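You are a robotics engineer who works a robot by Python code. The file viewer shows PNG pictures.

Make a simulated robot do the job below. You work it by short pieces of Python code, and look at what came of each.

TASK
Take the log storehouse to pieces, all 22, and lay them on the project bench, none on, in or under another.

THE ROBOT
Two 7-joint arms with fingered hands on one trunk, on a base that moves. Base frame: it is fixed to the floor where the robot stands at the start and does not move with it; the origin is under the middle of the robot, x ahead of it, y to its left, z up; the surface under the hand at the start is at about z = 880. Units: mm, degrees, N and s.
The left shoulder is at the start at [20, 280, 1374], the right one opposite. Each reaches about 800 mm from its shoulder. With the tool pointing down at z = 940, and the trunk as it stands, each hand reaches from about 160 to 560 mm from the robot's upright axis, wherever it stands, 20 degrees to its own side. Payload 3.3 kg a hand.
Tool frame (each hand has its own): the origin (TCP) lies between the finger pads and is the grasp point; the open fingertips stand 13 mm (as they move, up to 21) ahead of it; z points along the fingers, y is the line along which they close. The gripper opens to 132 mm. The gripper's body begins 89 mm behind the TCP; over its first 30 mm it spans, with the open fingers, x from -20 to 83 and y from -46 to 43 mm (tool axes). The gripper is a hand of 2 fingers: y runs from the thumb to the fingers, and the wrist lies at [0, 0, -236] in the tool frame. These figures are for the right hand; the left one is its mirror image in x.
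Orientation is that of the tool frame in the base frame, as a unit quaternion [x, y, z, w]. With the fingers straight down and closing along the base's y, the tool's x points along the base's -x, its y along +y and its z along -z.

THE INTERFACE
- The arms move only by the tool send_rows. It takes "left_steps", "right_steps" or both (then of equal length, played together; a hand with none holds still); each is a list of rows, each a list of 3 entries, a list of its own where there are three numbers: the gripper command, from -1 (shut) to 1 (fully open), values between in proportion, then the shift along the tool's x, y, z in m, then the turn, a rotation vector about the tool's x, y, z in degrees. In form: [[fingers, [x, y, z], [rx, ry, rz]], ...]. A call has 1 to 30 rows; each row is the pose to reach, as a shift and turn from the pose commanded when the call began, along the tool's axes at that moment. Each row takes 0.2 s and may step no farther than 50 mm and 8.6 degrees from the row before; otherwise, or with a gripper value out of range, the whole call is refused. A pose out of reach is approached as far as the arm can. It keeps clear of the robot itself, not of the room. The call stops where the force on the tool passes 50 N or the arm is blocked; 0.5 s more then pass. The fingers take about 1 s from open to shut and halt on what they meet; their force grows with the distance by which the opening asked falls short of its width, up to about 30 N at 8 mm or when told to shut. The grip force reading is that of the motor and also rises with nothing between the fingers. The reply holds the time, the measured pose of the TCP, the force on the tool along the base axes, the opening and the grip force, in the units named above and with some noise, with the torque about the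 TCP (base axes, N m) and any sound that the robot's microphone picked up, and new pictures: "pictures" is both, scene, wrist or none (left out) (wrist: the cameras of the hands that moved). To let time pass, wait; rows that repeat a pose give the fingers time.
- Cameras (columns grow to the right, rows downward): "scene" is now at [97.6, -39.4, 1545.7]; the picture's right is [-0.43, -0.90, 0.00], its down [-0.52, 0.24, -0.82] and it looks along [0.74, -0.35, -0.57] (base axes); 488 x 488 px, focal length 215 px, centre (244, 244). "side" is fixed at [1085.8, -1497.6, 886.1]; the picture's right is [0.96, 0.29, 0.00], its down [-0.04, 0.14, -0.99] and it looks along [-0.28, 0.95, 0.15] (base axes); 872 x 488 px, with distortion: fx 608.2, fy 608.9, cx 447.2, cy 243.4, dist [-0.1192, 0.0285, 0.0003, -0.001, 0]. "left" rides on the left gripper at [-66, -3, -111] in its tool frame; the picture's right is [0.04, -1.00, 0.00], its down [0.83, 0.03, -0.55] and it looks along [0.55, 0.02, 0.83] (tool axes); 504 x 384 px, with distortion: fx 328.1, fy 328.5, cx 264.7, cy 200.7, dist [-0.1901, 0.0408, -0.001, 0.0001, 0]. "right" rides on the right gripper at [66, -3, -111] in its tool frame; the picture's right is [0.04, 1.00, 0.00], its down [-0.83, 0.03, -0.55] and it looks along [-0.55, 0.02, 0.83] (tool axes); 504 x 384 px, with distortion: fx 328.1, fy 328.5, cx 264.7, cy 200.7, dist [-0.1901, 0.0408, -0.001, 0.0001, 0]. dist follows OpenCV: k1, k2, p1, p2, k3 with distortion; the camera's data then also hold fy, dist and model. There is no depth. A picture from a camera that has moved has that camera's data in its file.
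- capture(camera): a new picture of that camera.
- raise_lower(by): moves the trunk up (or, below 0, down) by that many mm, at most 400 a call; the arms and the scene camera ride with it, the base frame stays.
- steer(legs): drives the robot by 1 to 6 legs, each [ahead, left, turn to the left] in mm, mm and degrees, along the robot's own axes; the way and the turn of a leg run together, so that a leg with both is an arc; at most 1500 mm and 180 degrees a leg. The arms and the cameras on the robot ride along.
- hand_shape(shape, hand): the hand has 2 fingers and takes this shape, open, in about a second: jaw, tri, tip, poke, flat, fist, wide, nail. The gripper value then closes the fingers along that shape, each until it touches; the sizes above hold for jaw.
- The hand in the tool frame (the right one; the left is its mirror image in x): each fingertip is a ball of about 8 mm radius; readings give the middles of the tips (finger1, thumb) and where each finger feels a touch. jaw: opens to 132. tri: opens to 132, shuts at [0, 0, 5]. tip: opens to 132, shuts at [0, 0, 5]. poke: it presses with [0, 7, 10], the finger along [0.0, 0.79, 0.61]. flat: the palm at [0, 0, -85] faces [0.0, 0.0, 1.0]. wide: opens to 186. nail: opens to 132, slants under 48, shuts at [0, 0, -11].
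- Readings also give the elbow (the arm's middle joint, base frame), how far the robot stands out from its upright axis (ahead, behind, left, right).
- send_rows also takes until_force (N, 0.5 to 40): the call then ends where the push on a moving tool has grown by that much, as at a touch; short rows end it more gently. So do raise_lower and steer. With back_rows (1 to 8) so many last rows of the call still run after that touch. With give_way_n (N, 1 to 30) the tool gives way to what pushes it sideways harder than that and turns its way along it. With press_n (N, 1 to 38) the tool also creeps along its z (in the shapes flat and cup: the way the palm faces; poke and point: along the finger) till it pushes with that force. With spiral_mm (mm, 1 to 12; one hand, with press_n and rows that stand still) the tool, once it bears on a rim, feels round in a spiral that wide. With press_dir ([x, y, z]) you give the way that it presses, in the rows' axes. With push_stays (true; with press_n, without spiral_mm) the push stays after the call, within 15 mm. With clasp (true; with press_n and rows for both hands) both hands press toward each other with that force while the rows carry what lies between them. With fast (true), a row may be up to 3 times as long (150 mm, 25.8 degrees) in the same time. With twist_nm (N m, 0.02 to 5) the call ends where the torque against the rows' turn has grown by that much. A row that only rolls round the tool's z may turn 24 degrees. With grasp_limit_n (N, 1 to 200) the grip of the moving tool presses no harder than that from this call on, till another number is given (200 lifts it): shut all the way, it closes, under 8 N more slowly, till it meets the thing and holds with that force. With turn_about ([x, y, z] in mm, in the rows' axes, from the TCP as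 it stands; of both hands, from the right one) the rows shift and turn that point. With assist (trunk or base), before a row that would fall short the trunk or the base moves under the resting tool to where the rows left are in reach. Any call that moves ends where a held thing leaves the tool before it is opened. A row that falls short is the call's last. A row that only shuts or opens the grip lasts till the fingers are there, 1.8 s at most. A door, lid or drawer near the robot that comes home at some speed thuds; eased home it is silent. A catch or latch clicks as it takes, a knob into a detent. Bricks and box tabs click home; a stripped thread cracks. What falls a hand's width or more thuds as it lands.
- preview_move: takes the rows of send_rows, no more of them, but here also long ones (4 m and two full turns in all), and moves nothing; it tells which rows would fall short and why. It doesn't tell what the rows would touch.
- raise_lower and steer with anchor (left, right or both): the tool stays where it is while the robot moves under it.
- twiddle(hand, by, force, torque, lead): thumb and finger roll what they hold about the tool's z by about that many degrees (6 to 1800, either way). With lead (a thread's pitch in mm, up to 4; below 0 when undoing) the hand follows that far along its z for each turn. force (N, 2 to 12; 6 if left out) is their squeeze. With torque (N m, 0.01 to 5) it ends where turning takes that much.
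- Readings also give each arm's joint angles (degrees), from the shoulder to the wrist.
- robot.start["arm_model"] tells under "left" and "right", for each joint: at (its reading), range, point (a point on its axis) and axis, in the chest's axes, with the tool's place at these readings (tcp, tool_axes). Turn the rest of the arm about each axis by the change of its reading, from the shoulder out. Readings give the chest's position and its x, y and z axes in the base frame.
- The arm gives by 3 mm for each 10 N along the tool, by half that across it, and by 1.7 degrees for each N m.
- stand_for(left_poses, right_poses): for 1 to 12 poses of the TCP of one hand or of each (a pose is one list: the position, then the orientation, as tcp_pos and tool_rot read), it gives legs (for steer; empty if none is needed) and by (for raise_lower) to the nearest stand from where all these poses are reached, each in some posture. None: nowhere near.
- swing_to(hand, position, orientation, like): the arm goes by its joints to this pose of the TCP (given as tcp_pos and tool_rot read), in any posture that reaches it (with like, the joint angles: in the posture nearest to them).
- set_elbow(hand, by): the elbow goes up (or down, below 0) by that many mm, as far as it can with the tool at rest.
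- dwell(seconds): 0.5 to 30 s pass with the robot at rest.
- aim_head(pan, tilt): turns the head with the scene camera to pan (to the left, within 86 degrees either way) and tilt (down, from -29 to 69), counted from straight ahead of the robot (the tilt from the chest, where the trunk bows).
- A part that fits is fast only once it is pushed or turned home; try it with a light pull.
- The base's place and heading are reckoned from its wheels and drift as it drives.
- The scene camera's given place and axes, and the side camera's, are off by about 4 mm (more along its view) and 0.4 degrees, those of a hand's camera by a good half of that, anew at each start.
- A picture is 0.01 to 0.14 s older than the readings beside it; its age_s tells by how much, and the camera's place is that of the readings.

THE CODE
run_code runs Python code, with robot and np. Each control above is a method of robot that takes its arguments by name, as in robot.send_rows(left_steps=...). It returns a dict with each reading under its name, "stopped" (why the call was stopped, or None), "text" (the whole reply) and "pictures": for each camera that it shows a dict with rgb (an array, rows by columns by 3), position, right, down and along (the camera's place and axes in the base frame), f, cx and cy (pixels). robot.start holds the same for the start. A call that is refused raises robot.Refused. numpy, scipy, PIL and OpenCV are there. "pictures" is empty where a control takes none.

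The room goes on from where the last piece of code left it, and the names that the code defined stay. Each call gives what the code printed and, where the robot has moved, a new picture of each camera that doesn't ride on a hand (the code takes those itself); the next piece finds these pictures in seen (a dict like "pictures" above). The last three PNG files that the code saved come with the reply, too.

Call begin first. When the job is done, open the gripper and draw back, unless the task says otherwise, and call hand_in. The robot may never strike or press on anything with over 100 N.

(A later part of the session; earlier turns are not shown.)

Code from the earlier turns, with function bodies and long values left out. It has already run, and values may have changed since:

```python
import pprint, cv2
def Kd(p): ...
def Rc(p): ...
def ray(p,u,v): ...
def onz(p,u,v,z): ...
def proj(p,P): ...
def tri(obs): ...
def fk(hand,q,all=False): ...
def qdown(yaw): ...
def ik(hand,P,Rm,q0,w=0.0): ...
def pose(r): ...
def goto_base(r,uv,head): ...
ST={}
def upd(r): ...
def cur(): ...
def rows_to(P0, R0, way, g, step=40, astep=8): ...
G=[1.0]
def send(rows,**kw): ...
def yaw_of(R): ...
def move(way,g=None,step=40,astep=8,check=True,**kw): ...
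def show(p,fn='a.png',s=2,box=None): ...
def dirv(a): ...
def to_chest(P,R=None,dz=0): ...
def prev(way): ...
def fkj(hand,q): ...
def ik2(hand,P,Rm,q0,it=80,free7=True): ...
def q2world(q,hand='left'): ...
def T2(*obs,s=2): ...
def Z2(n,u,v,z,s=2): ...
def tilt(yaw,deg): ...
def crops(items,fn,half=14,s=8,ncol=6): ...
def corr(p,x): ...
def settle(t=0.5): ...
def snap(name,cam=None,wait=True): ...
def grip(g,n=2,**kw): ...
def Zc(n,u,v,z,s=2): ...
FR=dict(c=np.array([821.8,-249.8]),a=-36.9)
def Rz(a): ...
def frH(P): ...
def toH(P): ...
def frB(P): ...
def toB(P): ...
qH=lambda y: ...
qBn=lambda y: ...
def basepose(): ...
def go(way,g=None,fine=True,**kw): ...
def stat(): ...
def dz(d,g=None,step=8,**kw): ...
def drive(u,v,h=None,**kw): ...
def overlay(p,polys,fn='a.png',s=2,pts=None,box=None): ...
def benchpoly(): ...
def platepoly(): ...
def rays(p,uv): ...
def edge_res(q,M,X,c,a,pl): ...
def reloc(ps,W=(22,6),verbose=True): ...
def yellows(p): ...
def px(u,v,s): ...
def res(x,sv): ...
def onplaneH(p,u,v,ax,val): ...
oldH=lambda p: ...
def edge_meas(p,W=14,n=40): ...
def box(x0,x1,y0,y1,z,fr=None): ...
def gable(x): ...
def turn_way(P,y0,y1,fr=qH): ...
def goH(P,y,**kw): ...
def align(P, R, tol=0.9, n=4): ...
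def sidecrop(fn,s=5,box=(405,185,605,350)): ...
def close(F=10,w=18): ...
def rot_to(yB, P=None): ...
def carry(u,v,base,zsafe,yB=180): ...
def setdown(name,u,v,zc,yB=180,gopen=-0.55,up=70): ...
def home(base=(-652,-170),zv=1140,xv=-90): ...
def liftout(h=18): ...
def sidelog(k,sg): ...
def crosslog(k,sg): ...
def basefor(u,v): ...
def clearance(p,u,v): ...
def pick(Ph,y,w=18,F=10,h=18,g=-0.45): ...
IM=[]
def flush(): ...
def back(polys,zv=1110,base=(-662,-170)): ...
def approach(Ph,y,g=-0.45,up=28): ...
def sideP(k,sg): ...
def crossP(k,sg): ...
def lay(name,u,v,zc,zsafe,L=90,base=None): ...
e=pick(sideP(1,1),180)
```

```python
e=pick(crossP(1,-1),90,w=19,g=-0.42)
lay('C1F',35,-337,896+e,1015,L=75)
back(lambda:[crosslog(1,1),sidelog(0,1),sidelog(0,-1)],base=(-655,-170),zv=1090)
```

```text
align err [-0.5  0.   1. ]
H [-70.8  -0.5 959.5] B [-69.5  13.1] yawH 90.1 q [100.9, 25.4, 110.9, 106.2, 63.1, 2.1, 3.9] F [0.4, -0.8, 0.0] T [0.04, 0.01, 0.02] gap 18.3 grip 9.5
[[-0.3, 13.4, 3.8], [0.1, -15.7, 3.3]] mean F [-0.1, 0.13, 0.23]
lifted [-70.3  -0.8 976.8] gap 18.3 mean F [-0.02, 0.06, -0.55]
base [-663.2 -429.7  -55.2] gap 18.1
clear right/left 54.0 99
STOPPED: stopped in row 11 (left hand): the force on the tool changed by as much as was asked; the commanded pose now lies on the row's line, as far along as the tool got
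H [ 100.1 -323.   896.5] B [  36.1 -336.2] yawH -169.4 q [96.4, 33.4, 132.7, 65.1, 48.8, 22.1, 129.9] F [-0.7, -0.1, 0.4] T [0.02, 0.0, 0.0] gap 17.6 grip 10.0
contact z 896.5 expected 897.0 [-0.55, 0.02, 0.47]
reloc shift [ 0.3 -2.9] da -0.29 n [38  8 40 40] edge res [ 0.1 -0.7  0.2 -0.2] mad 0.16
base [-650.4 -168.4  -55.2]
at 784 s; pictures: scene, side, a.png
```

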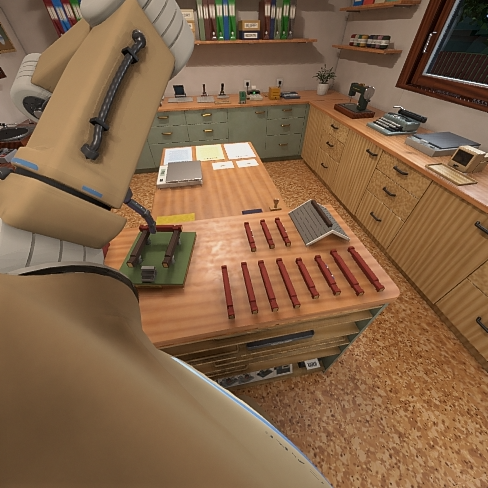

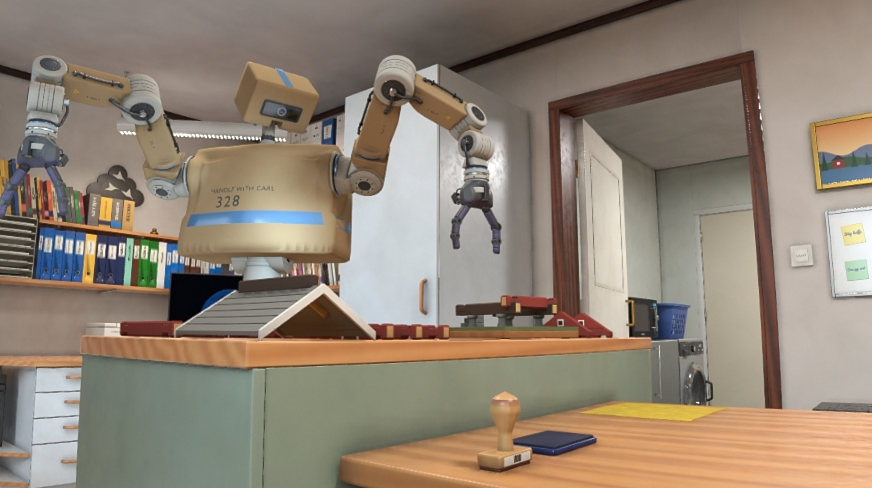

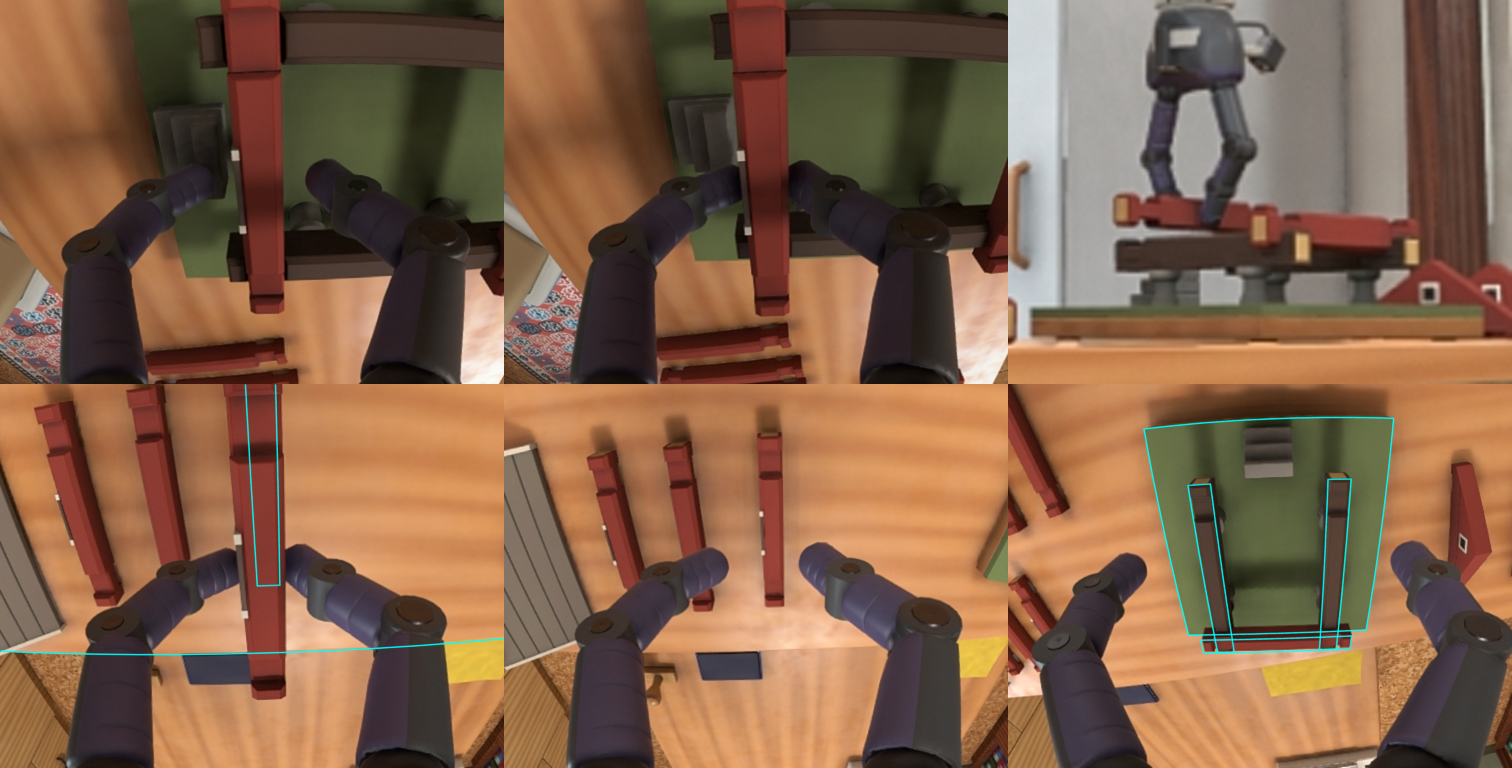

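```python
e=pick(crossP(1,1),90)
lay('C1B',35,-274,896+e,1015,L=75)
back(lambda:[sidelog(0,1),sidelog(0,-1)],base=(-660,-170),zv=1070)
```

```text
align err [ 0.8  0.5 -0.5]
H [ 70.3   0.8 958. ] B [ 69.1 -12.7] yawH 89.8 q [101.0, 40.0, 117.2, 58.7, 64.0, 23.9, 31.7] F [-0.6, 0.1, 0.2] T [0.01, -0.01, 0.0] gap 18.7 grip 9.8
[[0.2, 13.7, 3.7], [-0.1, -16.2, 3.4]] mean F [-0.07, 0.08, -0.08]
lifted [ 69.5  -1.1 974.7] gap 18.7 mean F [0.06, 0.11, 0.2]
base [-662.2 -367.2  -55.4] gap 18.6
clear right/left 47.0 99
STOPPED: stopped in row 10 (left hand): the force on the tool changed by as much as was asked; the commanded pose now lies on the row's line, as far along as the tool got
H [  87.8 -263.9  896.4] B [  35.4 -275.8] yawH -168.9 q [95.6, 33.0, 132.6, 64.4, 49.0, 21.9, 131.3] F [0.7, -0.5, 0.6] T [0.03, 0.03, -0.01] gap 17.5 grip 10.0
contact z 896.4 expected 895.5 [-0.12, -0.01, 0.59]
reloc shift [ 4.  -2.4] da -0.17 n [36 16 40 40] edge res [-0.2  0.5 -0.5  0.5] mad 0.42
base [-663.6 -169.4  -55.2]
at 830 s; pictures: scene, side, a.png
```

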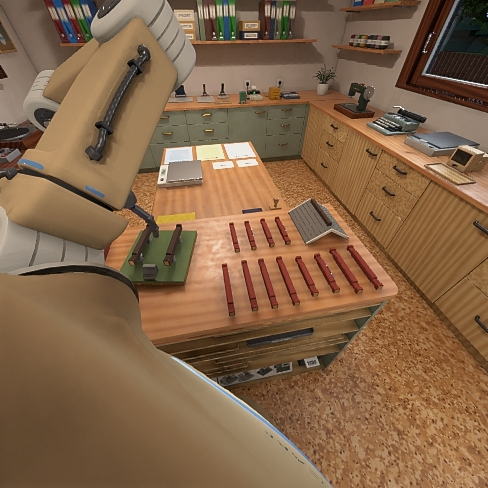

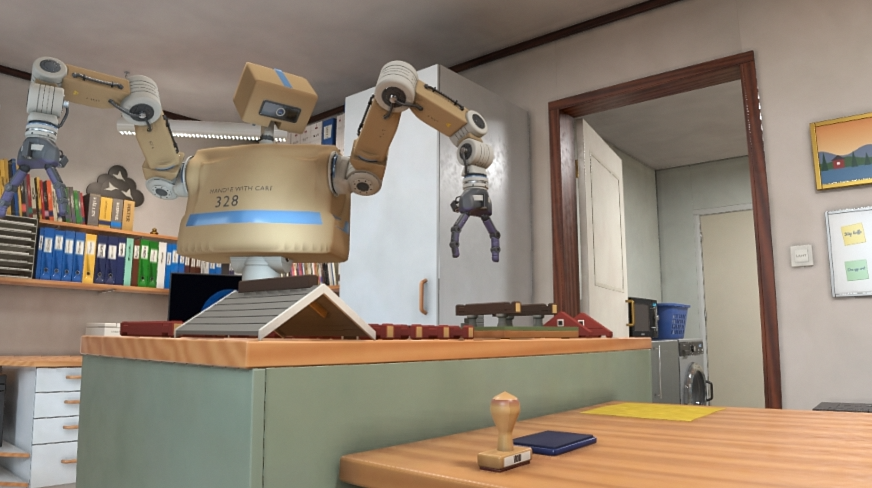

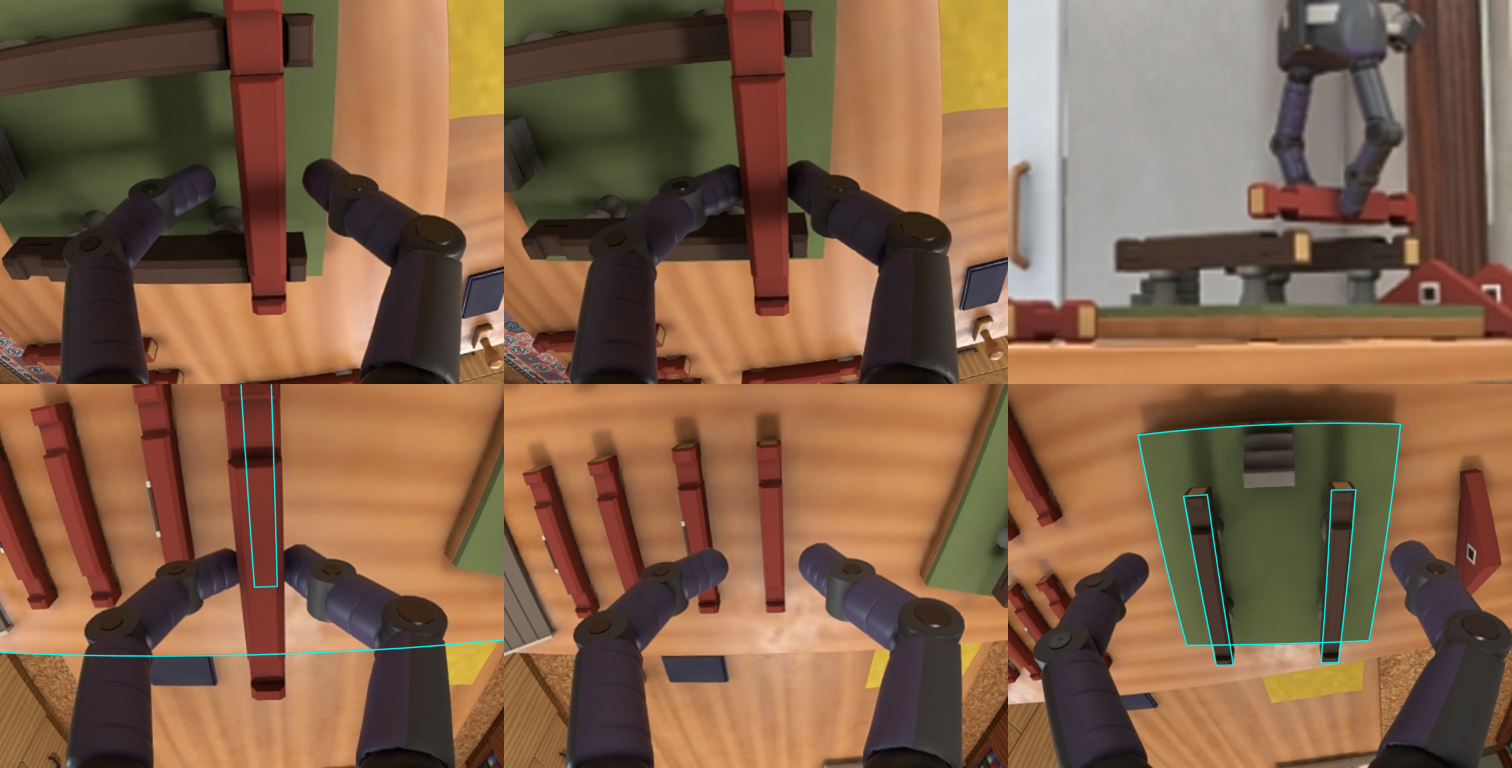

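```python
approach(sideP(0,-1),180); zg=cur()[0][2]; e=zg-sideP(0,-1)[2]
a=snap('x',wait=False)['rgb']; close(8)
r=dz(7,step=1.5,until_force=3); settle(1); stat(); print(ST['left_mean force'])
b=snap('x',wait=False)['rgb']; show(np.hstack([a,b]),'a.png',1.5); sidecrop('b.png',8,(435,275,585,345))
```

```text
align err [0.3 0.8 0.7]
H [ -0.3 -55.  947.4] B [-10.8 -53.9] yawH 180.0 q [105.1, 24.5, 120.0, 88.3, 54.3, 14.1, 110.4] F [-0.1, 0.0, 0.3] T [0.01, -0.01, 0.0] gap 18.7 grip 8.7
[[0.1, 14.4, 4.2], [0.5, -16.2, 4.0]] mean F [0.06, 0.04, 0.14]
H [ -0.7 -55.5 953.5] B [-11.4 -54.3] yawH 180.0 q [106.1, 24.3, 119.1, 88.9, 54.8, 14.7, 110.1] F [-0.2, 1.0, -0.8] T [0.01, 0.02, 0.0] gap 18.7 grip 8.0
[-0.11, 0.1, -0.58]
at 841 s; pictures: scene, side, a.png, b.png
```

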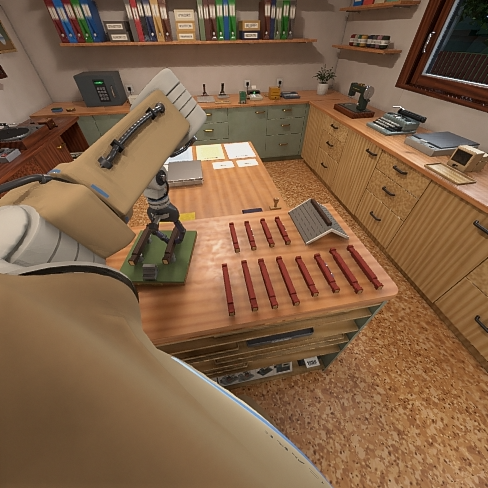

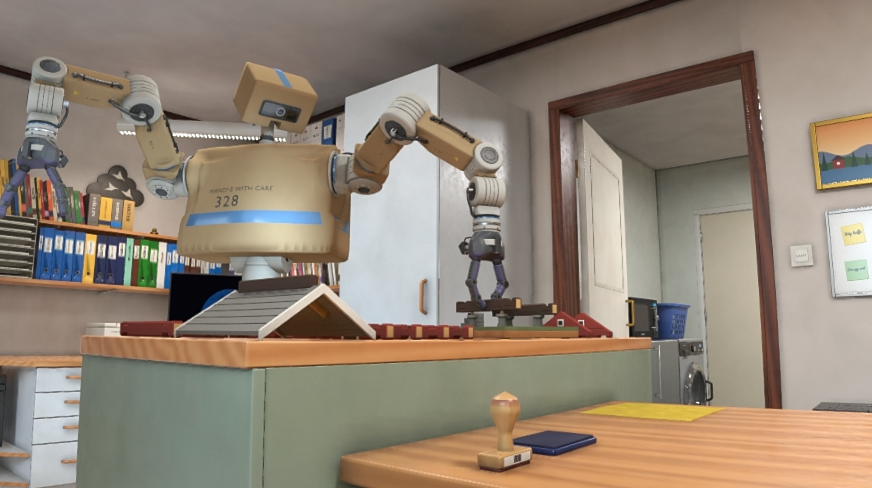

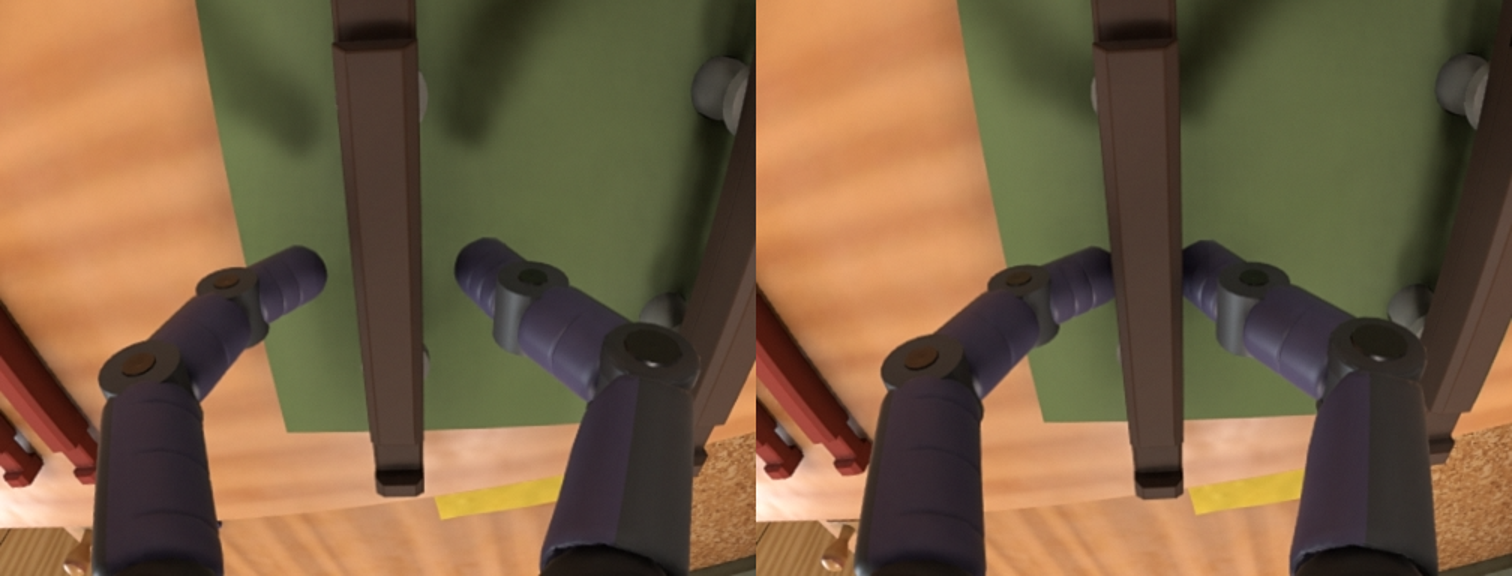

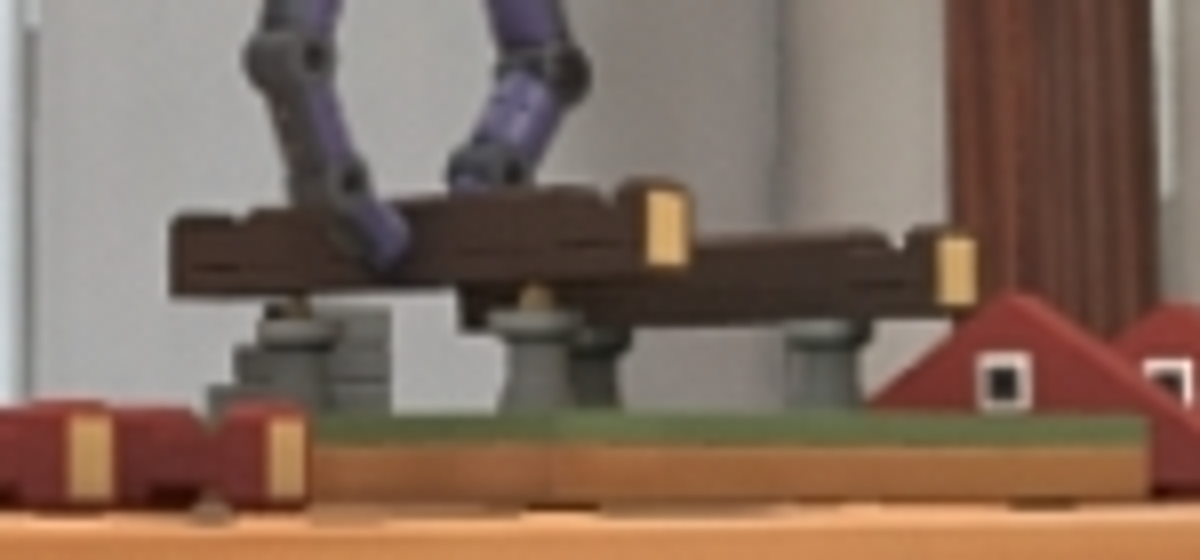

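```python
liftout(14); b=snap('x',wait=False)['rgb']; c=snap('side','side',False)['rgb'][260:356,440:566]
IM[:]=[a,b,cv2.resize(c,(504,384),interpolation=cv2.INTER_CUBIC)]; flush()
assert ST['left_mean force'][2]>-0.9
lay('sillR',-190,-155,896+e,1010)
back(lambda:[sidelog(0,1)],base=(-660,-170),zv=1070)
```

```text
lifted [  0.4 -55.1 966.1] gap 18.3 mean F [-0.02, -0.15, -0.38]
base [-829.7 -170.8  -55.3] gap 15.1
clear right/left 47.0 99
STOPPED: stopped in row 11 (left hand): the force on the tool changed by as much as was asked; the commanded pose now lies on the row's line, as far along as the tool got
H [-156. -192.  896.] B [-190.  -158.4] yawH -169.1 q [98.8, 14.0, 129.8, 83.2, 49.0, 12.2, 136.0] F [0.4, -0.3, 0.4] T [-0.03, 0.01, 0.02] gap 17.3 grip 8.0
contact z 896.0 expected 896.7 [-0.11, 0.12, 0.51]
reloc shift [ 1.6 -3.8] da -0.32 n [39 22 40 40] edge res [ 0.3 -0.5  0.2 -0.2] mad 0.22
base [-656.5 -168.6  -54.9]
at 872 s; pictures: scene, side, a.png
```

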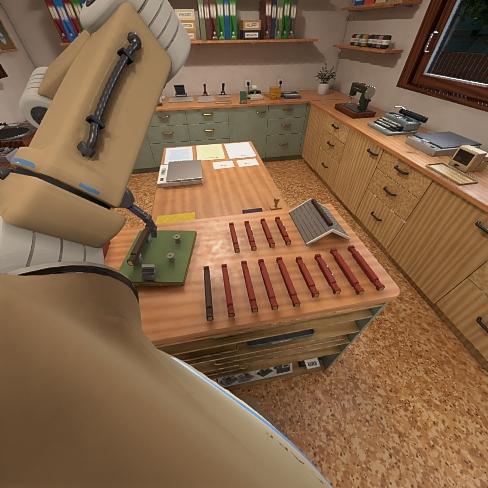

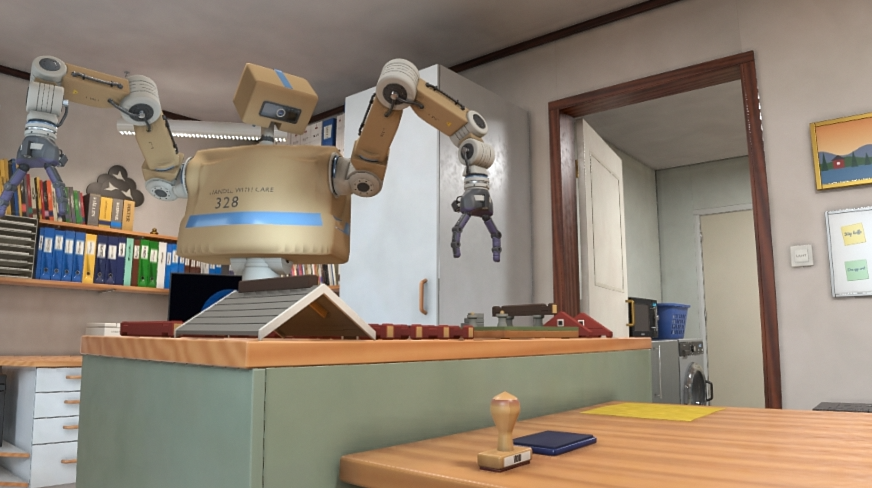

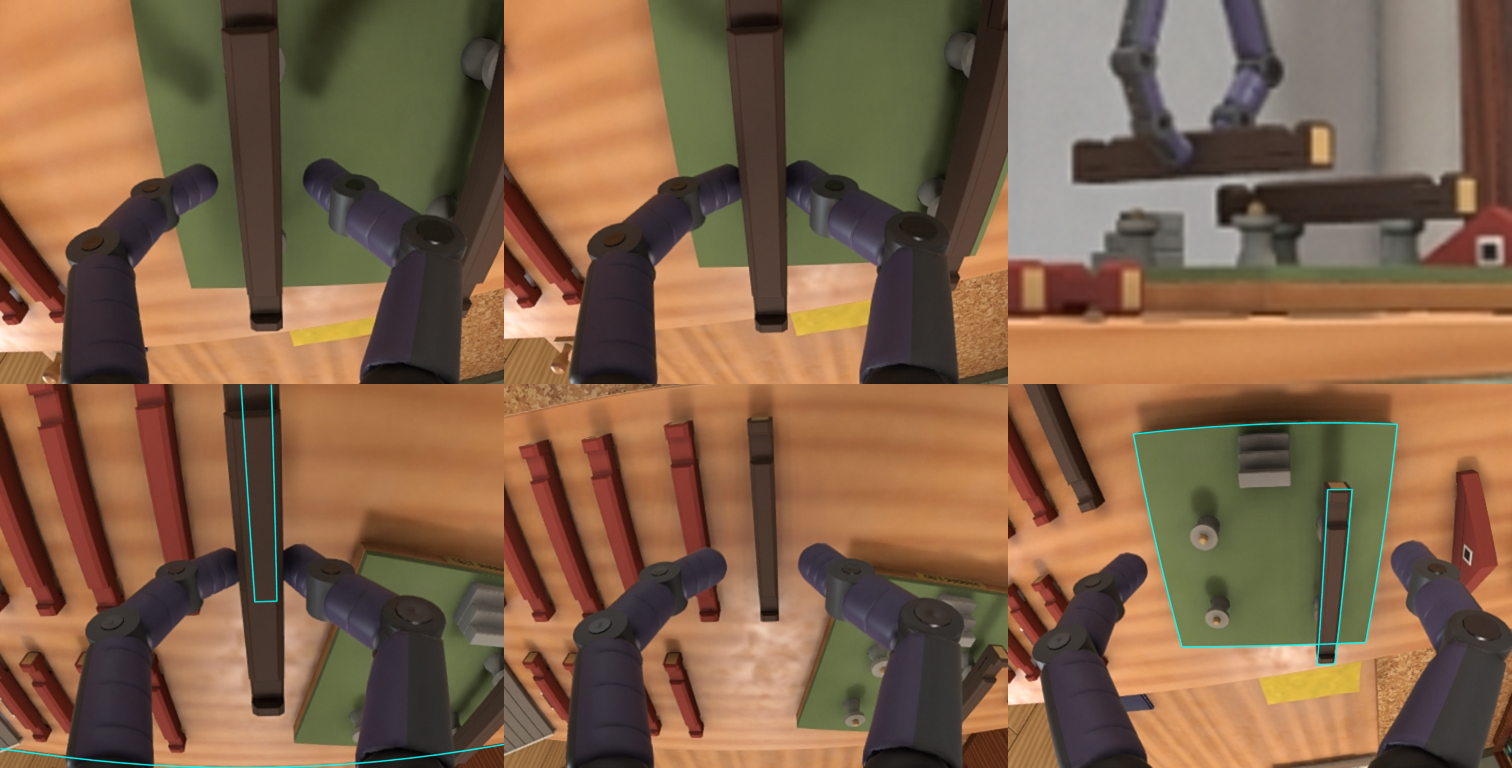

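```python
approach(sideP(0,1),180); zg=cur()[0][2]; e=zg-sideP(0,1)[2]
a=snap('x',wait=False)['rgb']; close(9)
r=dz(8,step=1.5,until_force=3); assert not r['stopped']
liftout(13); b=snap('x',wait=False)['rgb']; c=snap('side','side',False)['rgb'][260:356,450:576]
IM[:]=[a,b,cv2.resize(c,(504,384),interpolation=cv2.INTER_CUBIC)]; flush()
assert ST['left_mean force'][2]>-0.9
lay('sillL',35,-210,896+e,1010,base=(-660,-260))
back(lambda:[],base=(-660,-170),zv=1070)
```

```text
align err [ 0.5 -0.2  0. ]
H [ -0.6  54.6 947. ] B [ 9.9 53.7] yawH 179.8 q [110.1, 42.1, 116.8, 81.3, 51.9, 19.8, 97.1] F [0.0, -0.4, 1.2] T [0.01, 0.01, -0.01] gap 17.5 grip 8.7
[[-0.2, 13.3, 3.9], [0.7, -16.3, 3.5]] mean F [0.15, 0.2, 0.44]
lifted [ -1.6  56.3 968.4] gap 17.3 mean F [0.0, 0.05, -0.38]
base [-662.2 -264.5  -55.2] gap 16.9
clear right/left 46.0 99
STOPPED: stopped in row 9 (left hand): the force on the tool changed by as much as was asked; the commanded pose now lies on the row's line, as far along as the tool got
H [  74.1 -200.3  897.2] B [  34.1 -210.8] yawH -168.9 q [96.4, 27.9, 133.6, 64.5, 48.5, 22.8, 135.8] F [0.2, -0.5, 0.7] T [-0.01, 0.0, -0.03] gap 16.9 grip 9.1
contact z 897.2 expected 896.0 [0.17, -0.63, 0.87]
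reloc shift [ 0.2 -1.1] da -0.09 n [39 27 40 40] edge res [ 0.1 -0.1  0.   0. ] mad 0.08
base [-656.  -168.3  -54.9]
at 916 s; pictures: scene, side, a.png
```

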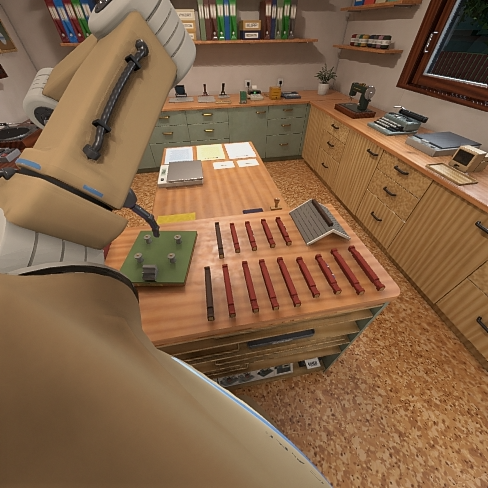

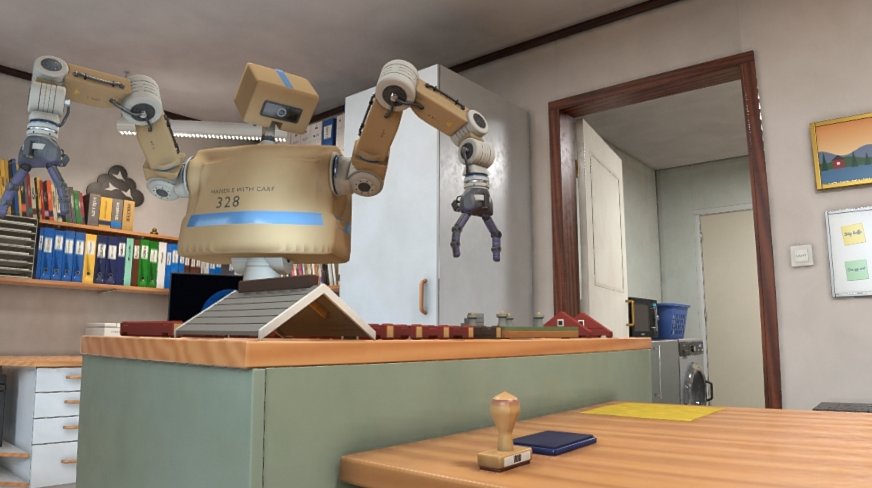

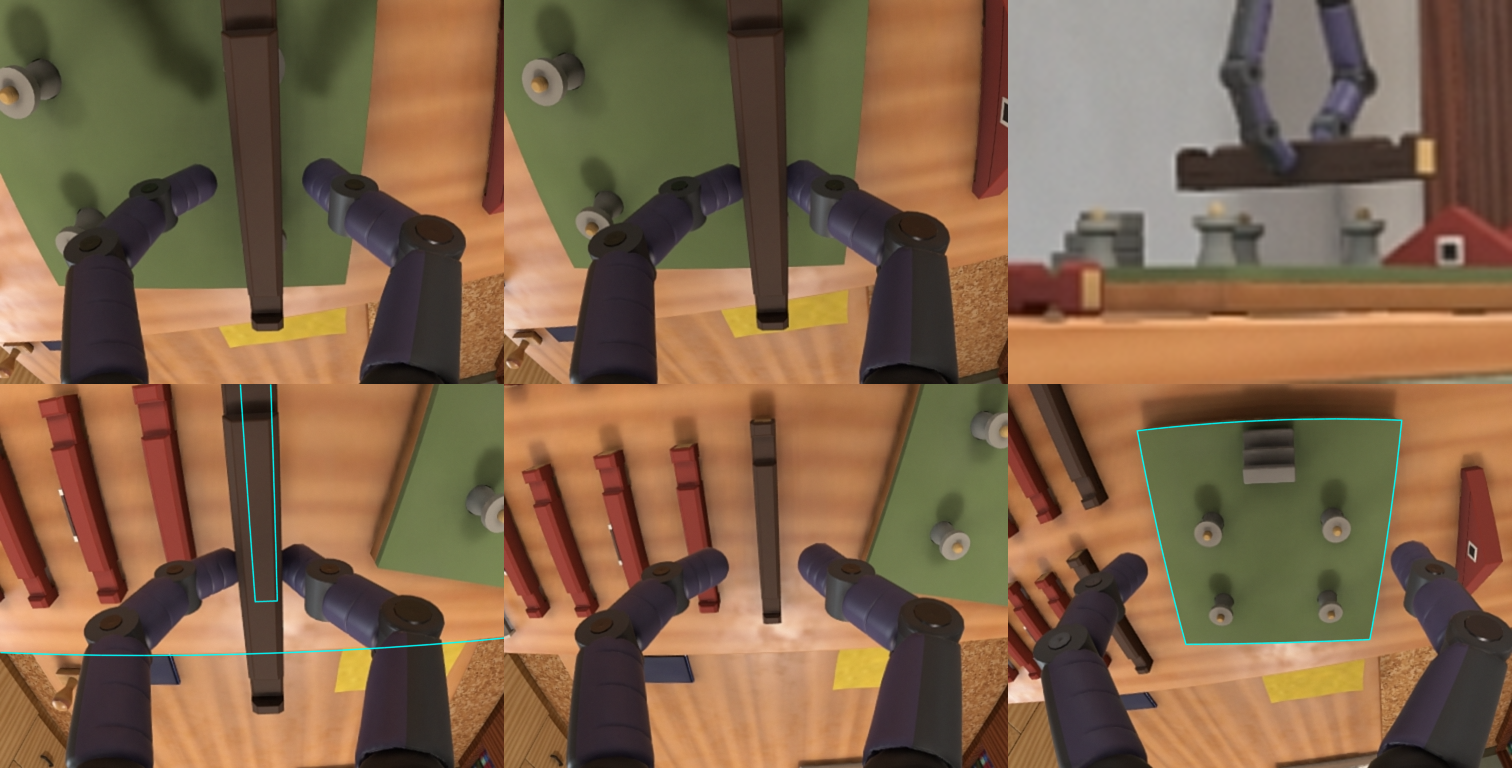

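```python
G[0]=1
go([(frH([-40,0,1020]),qH(180))],fine=False); pa=snap('pa'); reloc(pa,W=(6,))
go([(frH([-90,0,1000]),tilt(FR['a']+180,20))],fine=False); pb=snap('pb')
go([(frH([-60,0,1030]),qH(180)),(frH([-50,70,1020]),qH(90))],fine=False)
go([(frH([-50,100,985]),tilt(FR['a']+90,15))],fine=False); pc=snap('pc')
go([(frH([-50,60,1040]),qH(90))],fine=False)
show(pa,'a.png'); show(pb,'b.png'); show(pc,'c.png')
```

```text
reloc shift [-1.   0.1] da 0.04 n [ 0 28 39 37] edge res [ nan  0.   0.3 -0.3] mad 0.30
at 928 s; pictures: scene, side, a.png, b.png, c.png
```

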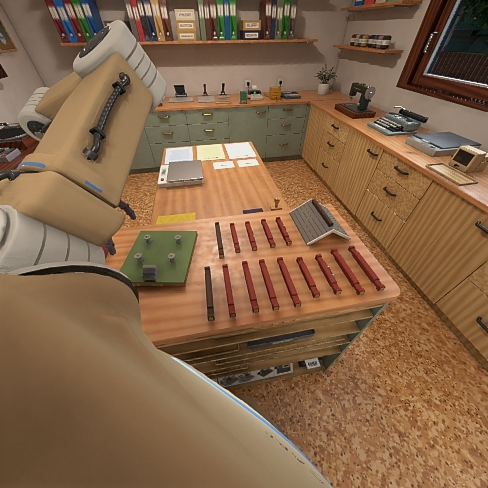

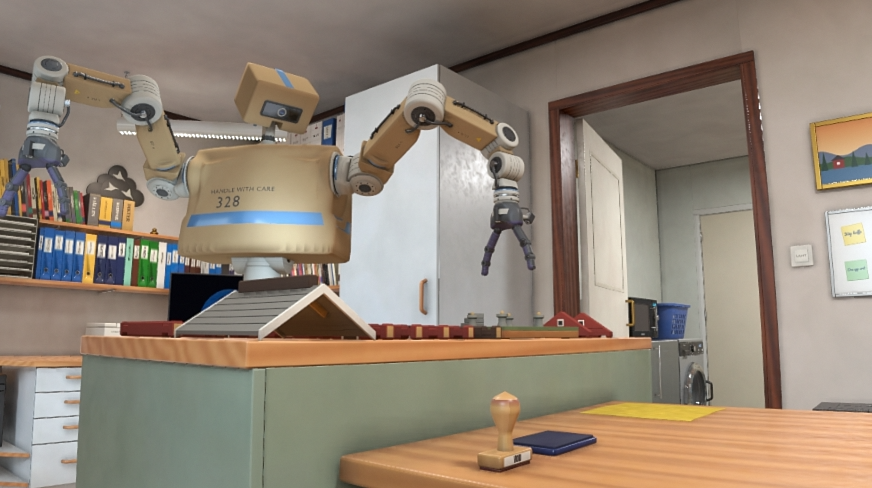

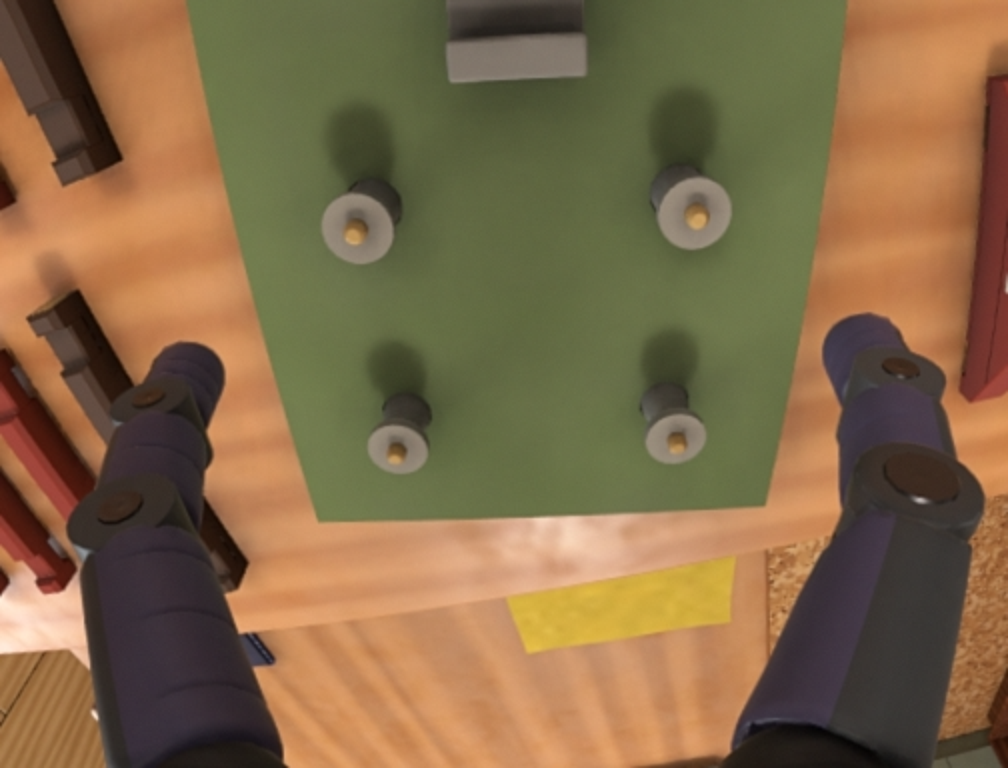

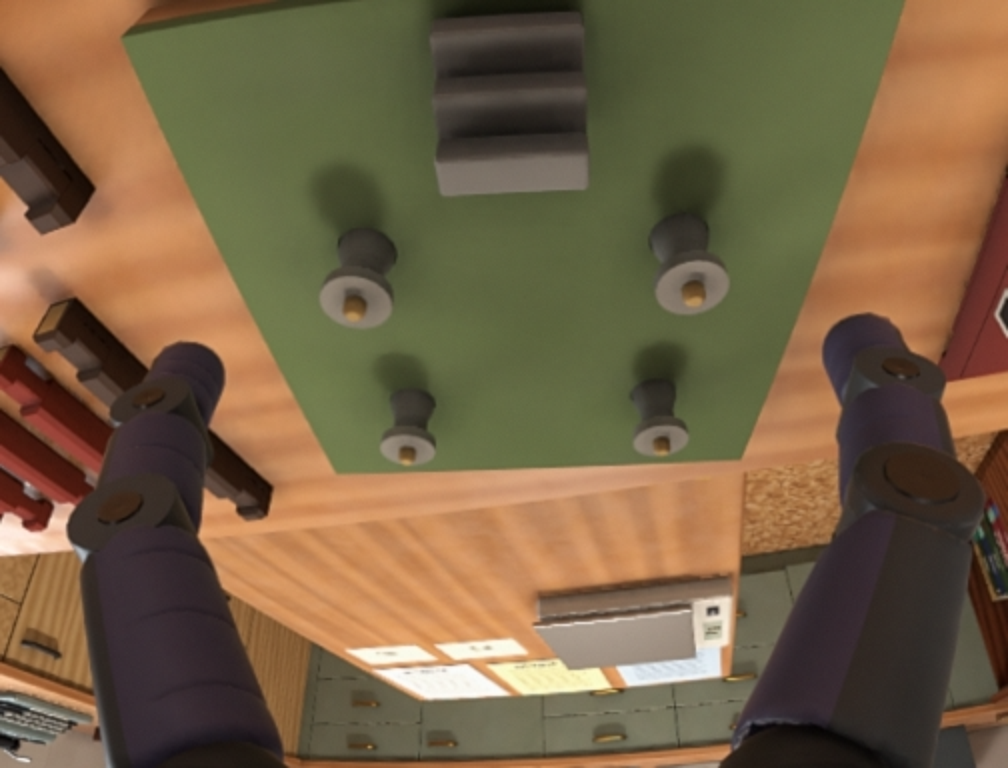

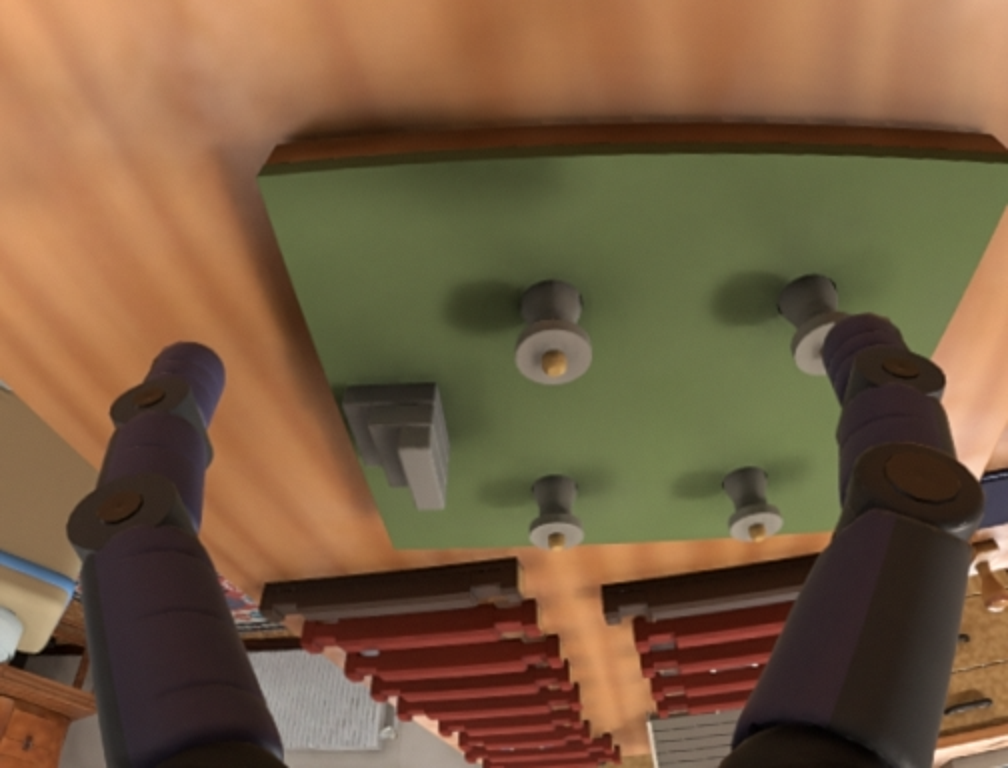

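```python
PA,PB,PC=oldH(pa),oldH(pb),oldH(pc)
caps={'FR':[(359,228),(357,300),(556,533)],'FL':[(694,211),(692,286),(554,356)],'BR':[(398,448),(408,449),(755,525)],'BL':[(675,437),(661,438),None]}
POST={}
for k,l in caps.items():
    X,res=tri([(c,*px(*uv,2)) for c,uv in zip((PA,PB,PC),l) if uv]); POST[k]=X; print(k,X,res)
print('cap dia',np.linalg.norm(onz(PA,*px(322,228,2),928)-onz(PA,*px(396,228,2),928)))
print('foot dia',np.linalg.norm(onz(PC,*px(521,305,2),900)-onz(PC,*px(584,305,2),900)))
for a,b,c in [((449,82),(441,195),(444,508)),((586,76),(588,189),(431,448)),((447,42),(438,165),(417,509)),((586,36),(588,160),(399,448))]:
    print('step top',tri([(PA,*px(*a,2)),(PB,*px(*b,2)),(PC,*px(*c,2))]))
print('step foot',onz(PC,*px(436,382,2),900),onz(PC,*px(348,386,2),900))
show(pc['rgb'][120:290,160:320][::-1,::-1],'a.png',6)
```

```text
FR [-43.5 -54.2 925.7] [array([0. , 0.7]), array([ 0.5, -1.5]), array([0.3, 0.8])]
FL [-43.7  54.7 925.8] [array([0.3, 1.7]), array([ 0.4, -1.9]), array([-0.1,  1. ])]
BR [ 45.9 -54.5 926.2] [array([-0. ,  0.9]), array([ 0.5, -1.4]), array([0.1, 0.8])]
BL [ 42.8  53.8 928.7] [array([-0.1,  0. ]), array([ 0.1, -0. ])]
cap dia 24.379742550001552
foot dia 21.552634937552302
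step top (array([-87.6, -19.4, 933.3]), [array([0.3, 0.6]), array([ 0.4, -1.9]), array([0.6, 0.9])])
step top (array([-87.1,  19.5, 933.2]), [array([0.4, 1.2]), array([ 0.3, -1.8]), array([0.2, 0.8])])
step top (array([-98.2, -18.6, 934.3]), [array([0.8, 1.4]), array([ 0.3, -3. ]), array([0.6, 1.3])])
step top (array([-97.8,  19.7, 933.9]), [array([0.6, 1.8]), array([ 1.1, -4. ]), array([1.1, 1.9])])
step foot [-88.2  18.8 900. ] [-123.1   18.5  900. ]
at 928 s; pictures: a.png
```

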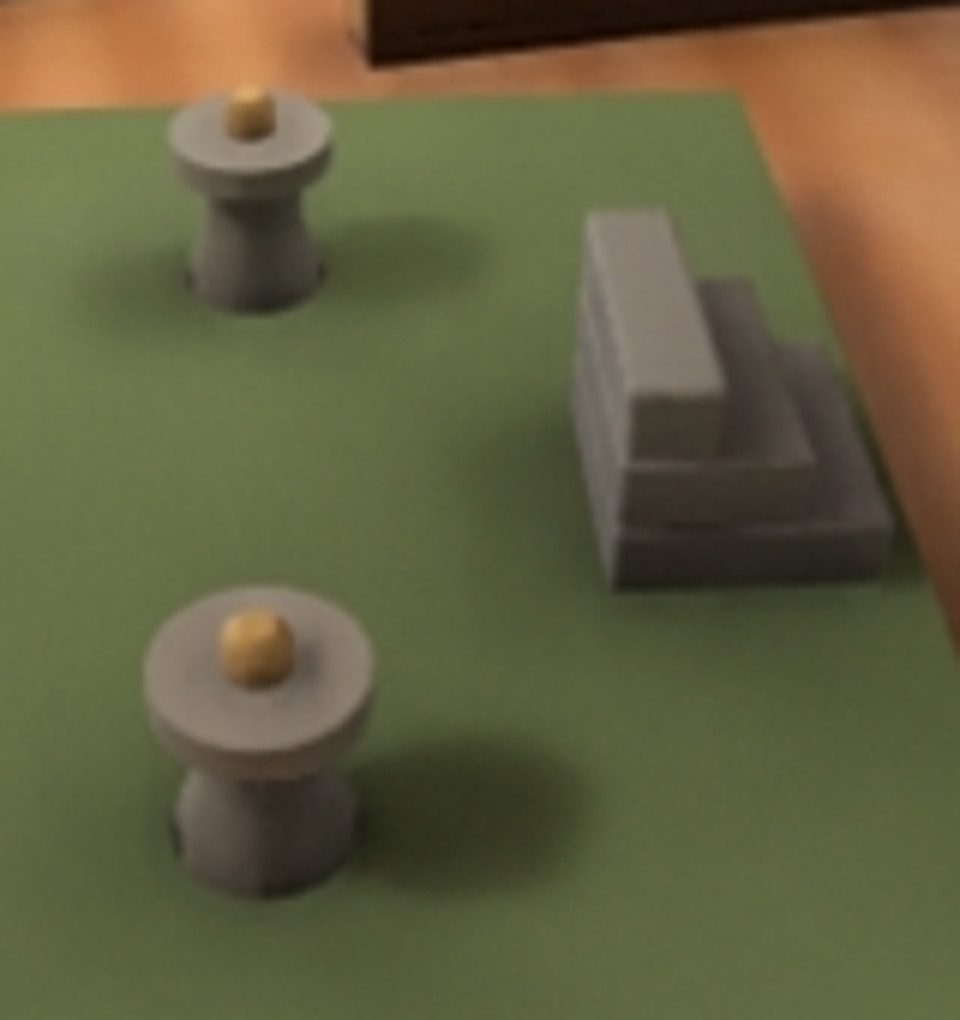

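```python
goH([-43.5,-54.4,1000],180,fine=False,g=-0.35)
approach([-43.7,-54.4,918],180,g=-0.35,up=34); zg=cur()[0][2]
a=snap('x',wait=False)['rgb']; close(7,17)
b=snap('x',wait=False)['rgb']
r=dz(24,step=1.5,until_force=3); settle(1); stat(); print(ST['left_mean force'])
c=snap('x',wait=False)['rgb']; IM[:]=[a,b,c]; flush(); sidecrop('b.png',9,(435,270,555,345))
```

```text
STOPPED: stopped in row 7 (left hand): the force on the tool changed by as much as was asked; the commanded pose now lies on the row's line, as far along as the tool got
H [-42.6 -55.5 917.8] B [-52.4 -46.3] yawH 179.6 q [108.5, 24.1, 127.7, 102.9, 42.9, 6.8, 99.4] F [-0.2, -0.3, 1.8] T [-0.01, 0.06, 0.02] gap 43.5 grip 0.1
Traceback (most recent call last):
  File "code63", line 3, in <module>
    approach([-43.7,-54.4,918],180,g=-0.35,up=34); zg=cur()[0][2]
    ~~~~~~~~^^^^^^^^^^^^^^^^^^^^^^^^^^^^^^^^^^^^^
  File "code47", line 6, in approach
    if r['stopped']: stat(); raise RuntimeError('touch on approach')
                             ^^^^^^^^^^^^^^^^^^^^^^^^^^^^^^^^^^^^^^^
RuntimeError: touch on approach
at 937 s; pictures: scene, side
```

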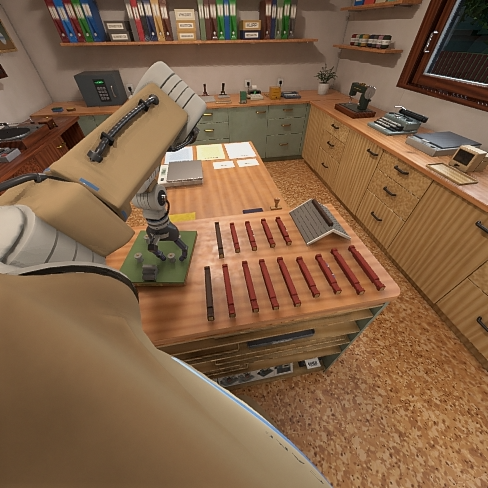

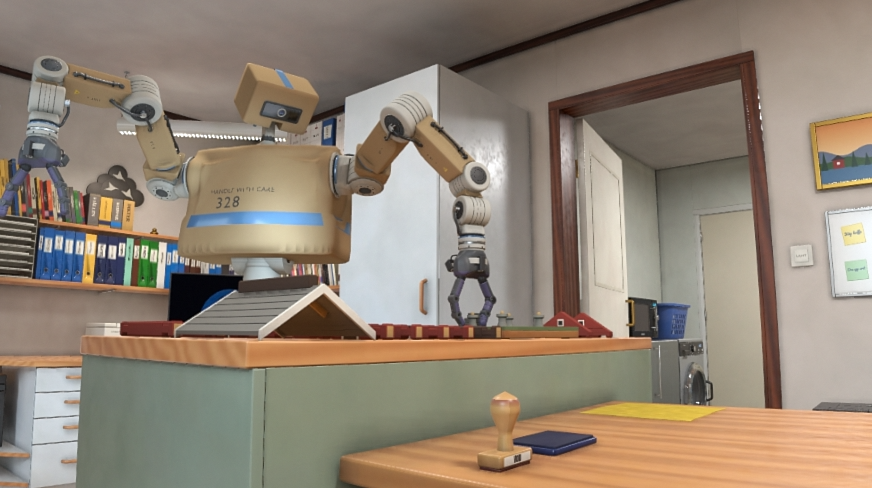

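```python
settle(1.5); stat(); print(ST['left_mean force'],ST['left_fingertips']); print([l for l in robot.dwell(seconds=0.5)['text'].split('\n') if 'touch' in l or 'sound' in l])
p=snap('x',wait=False); show(p,'a.png'); sidecrop('b.png',9,(425,270,545,345))
```

```text
H [-43.  -54.9 918.6] B [-52.7 -45.6] yawH 179.6 q [108.5, 24.2, 127.6, 102.9, 43.0, 6.7, 99.2] F [0.3, -0.9, 2.6] T [-0.08, 0.07, 0.04] gap 44.0 grip 0.0
[0.46, -0.59, 2.24] [[0.0, 30.6, 5.9], [-0.4, -29.7, 4.4]]
['left_touch: [[-1.5, 30.2, 14.1], -]']
at 939 s; pictures: scene, side, a.png, b.png
```

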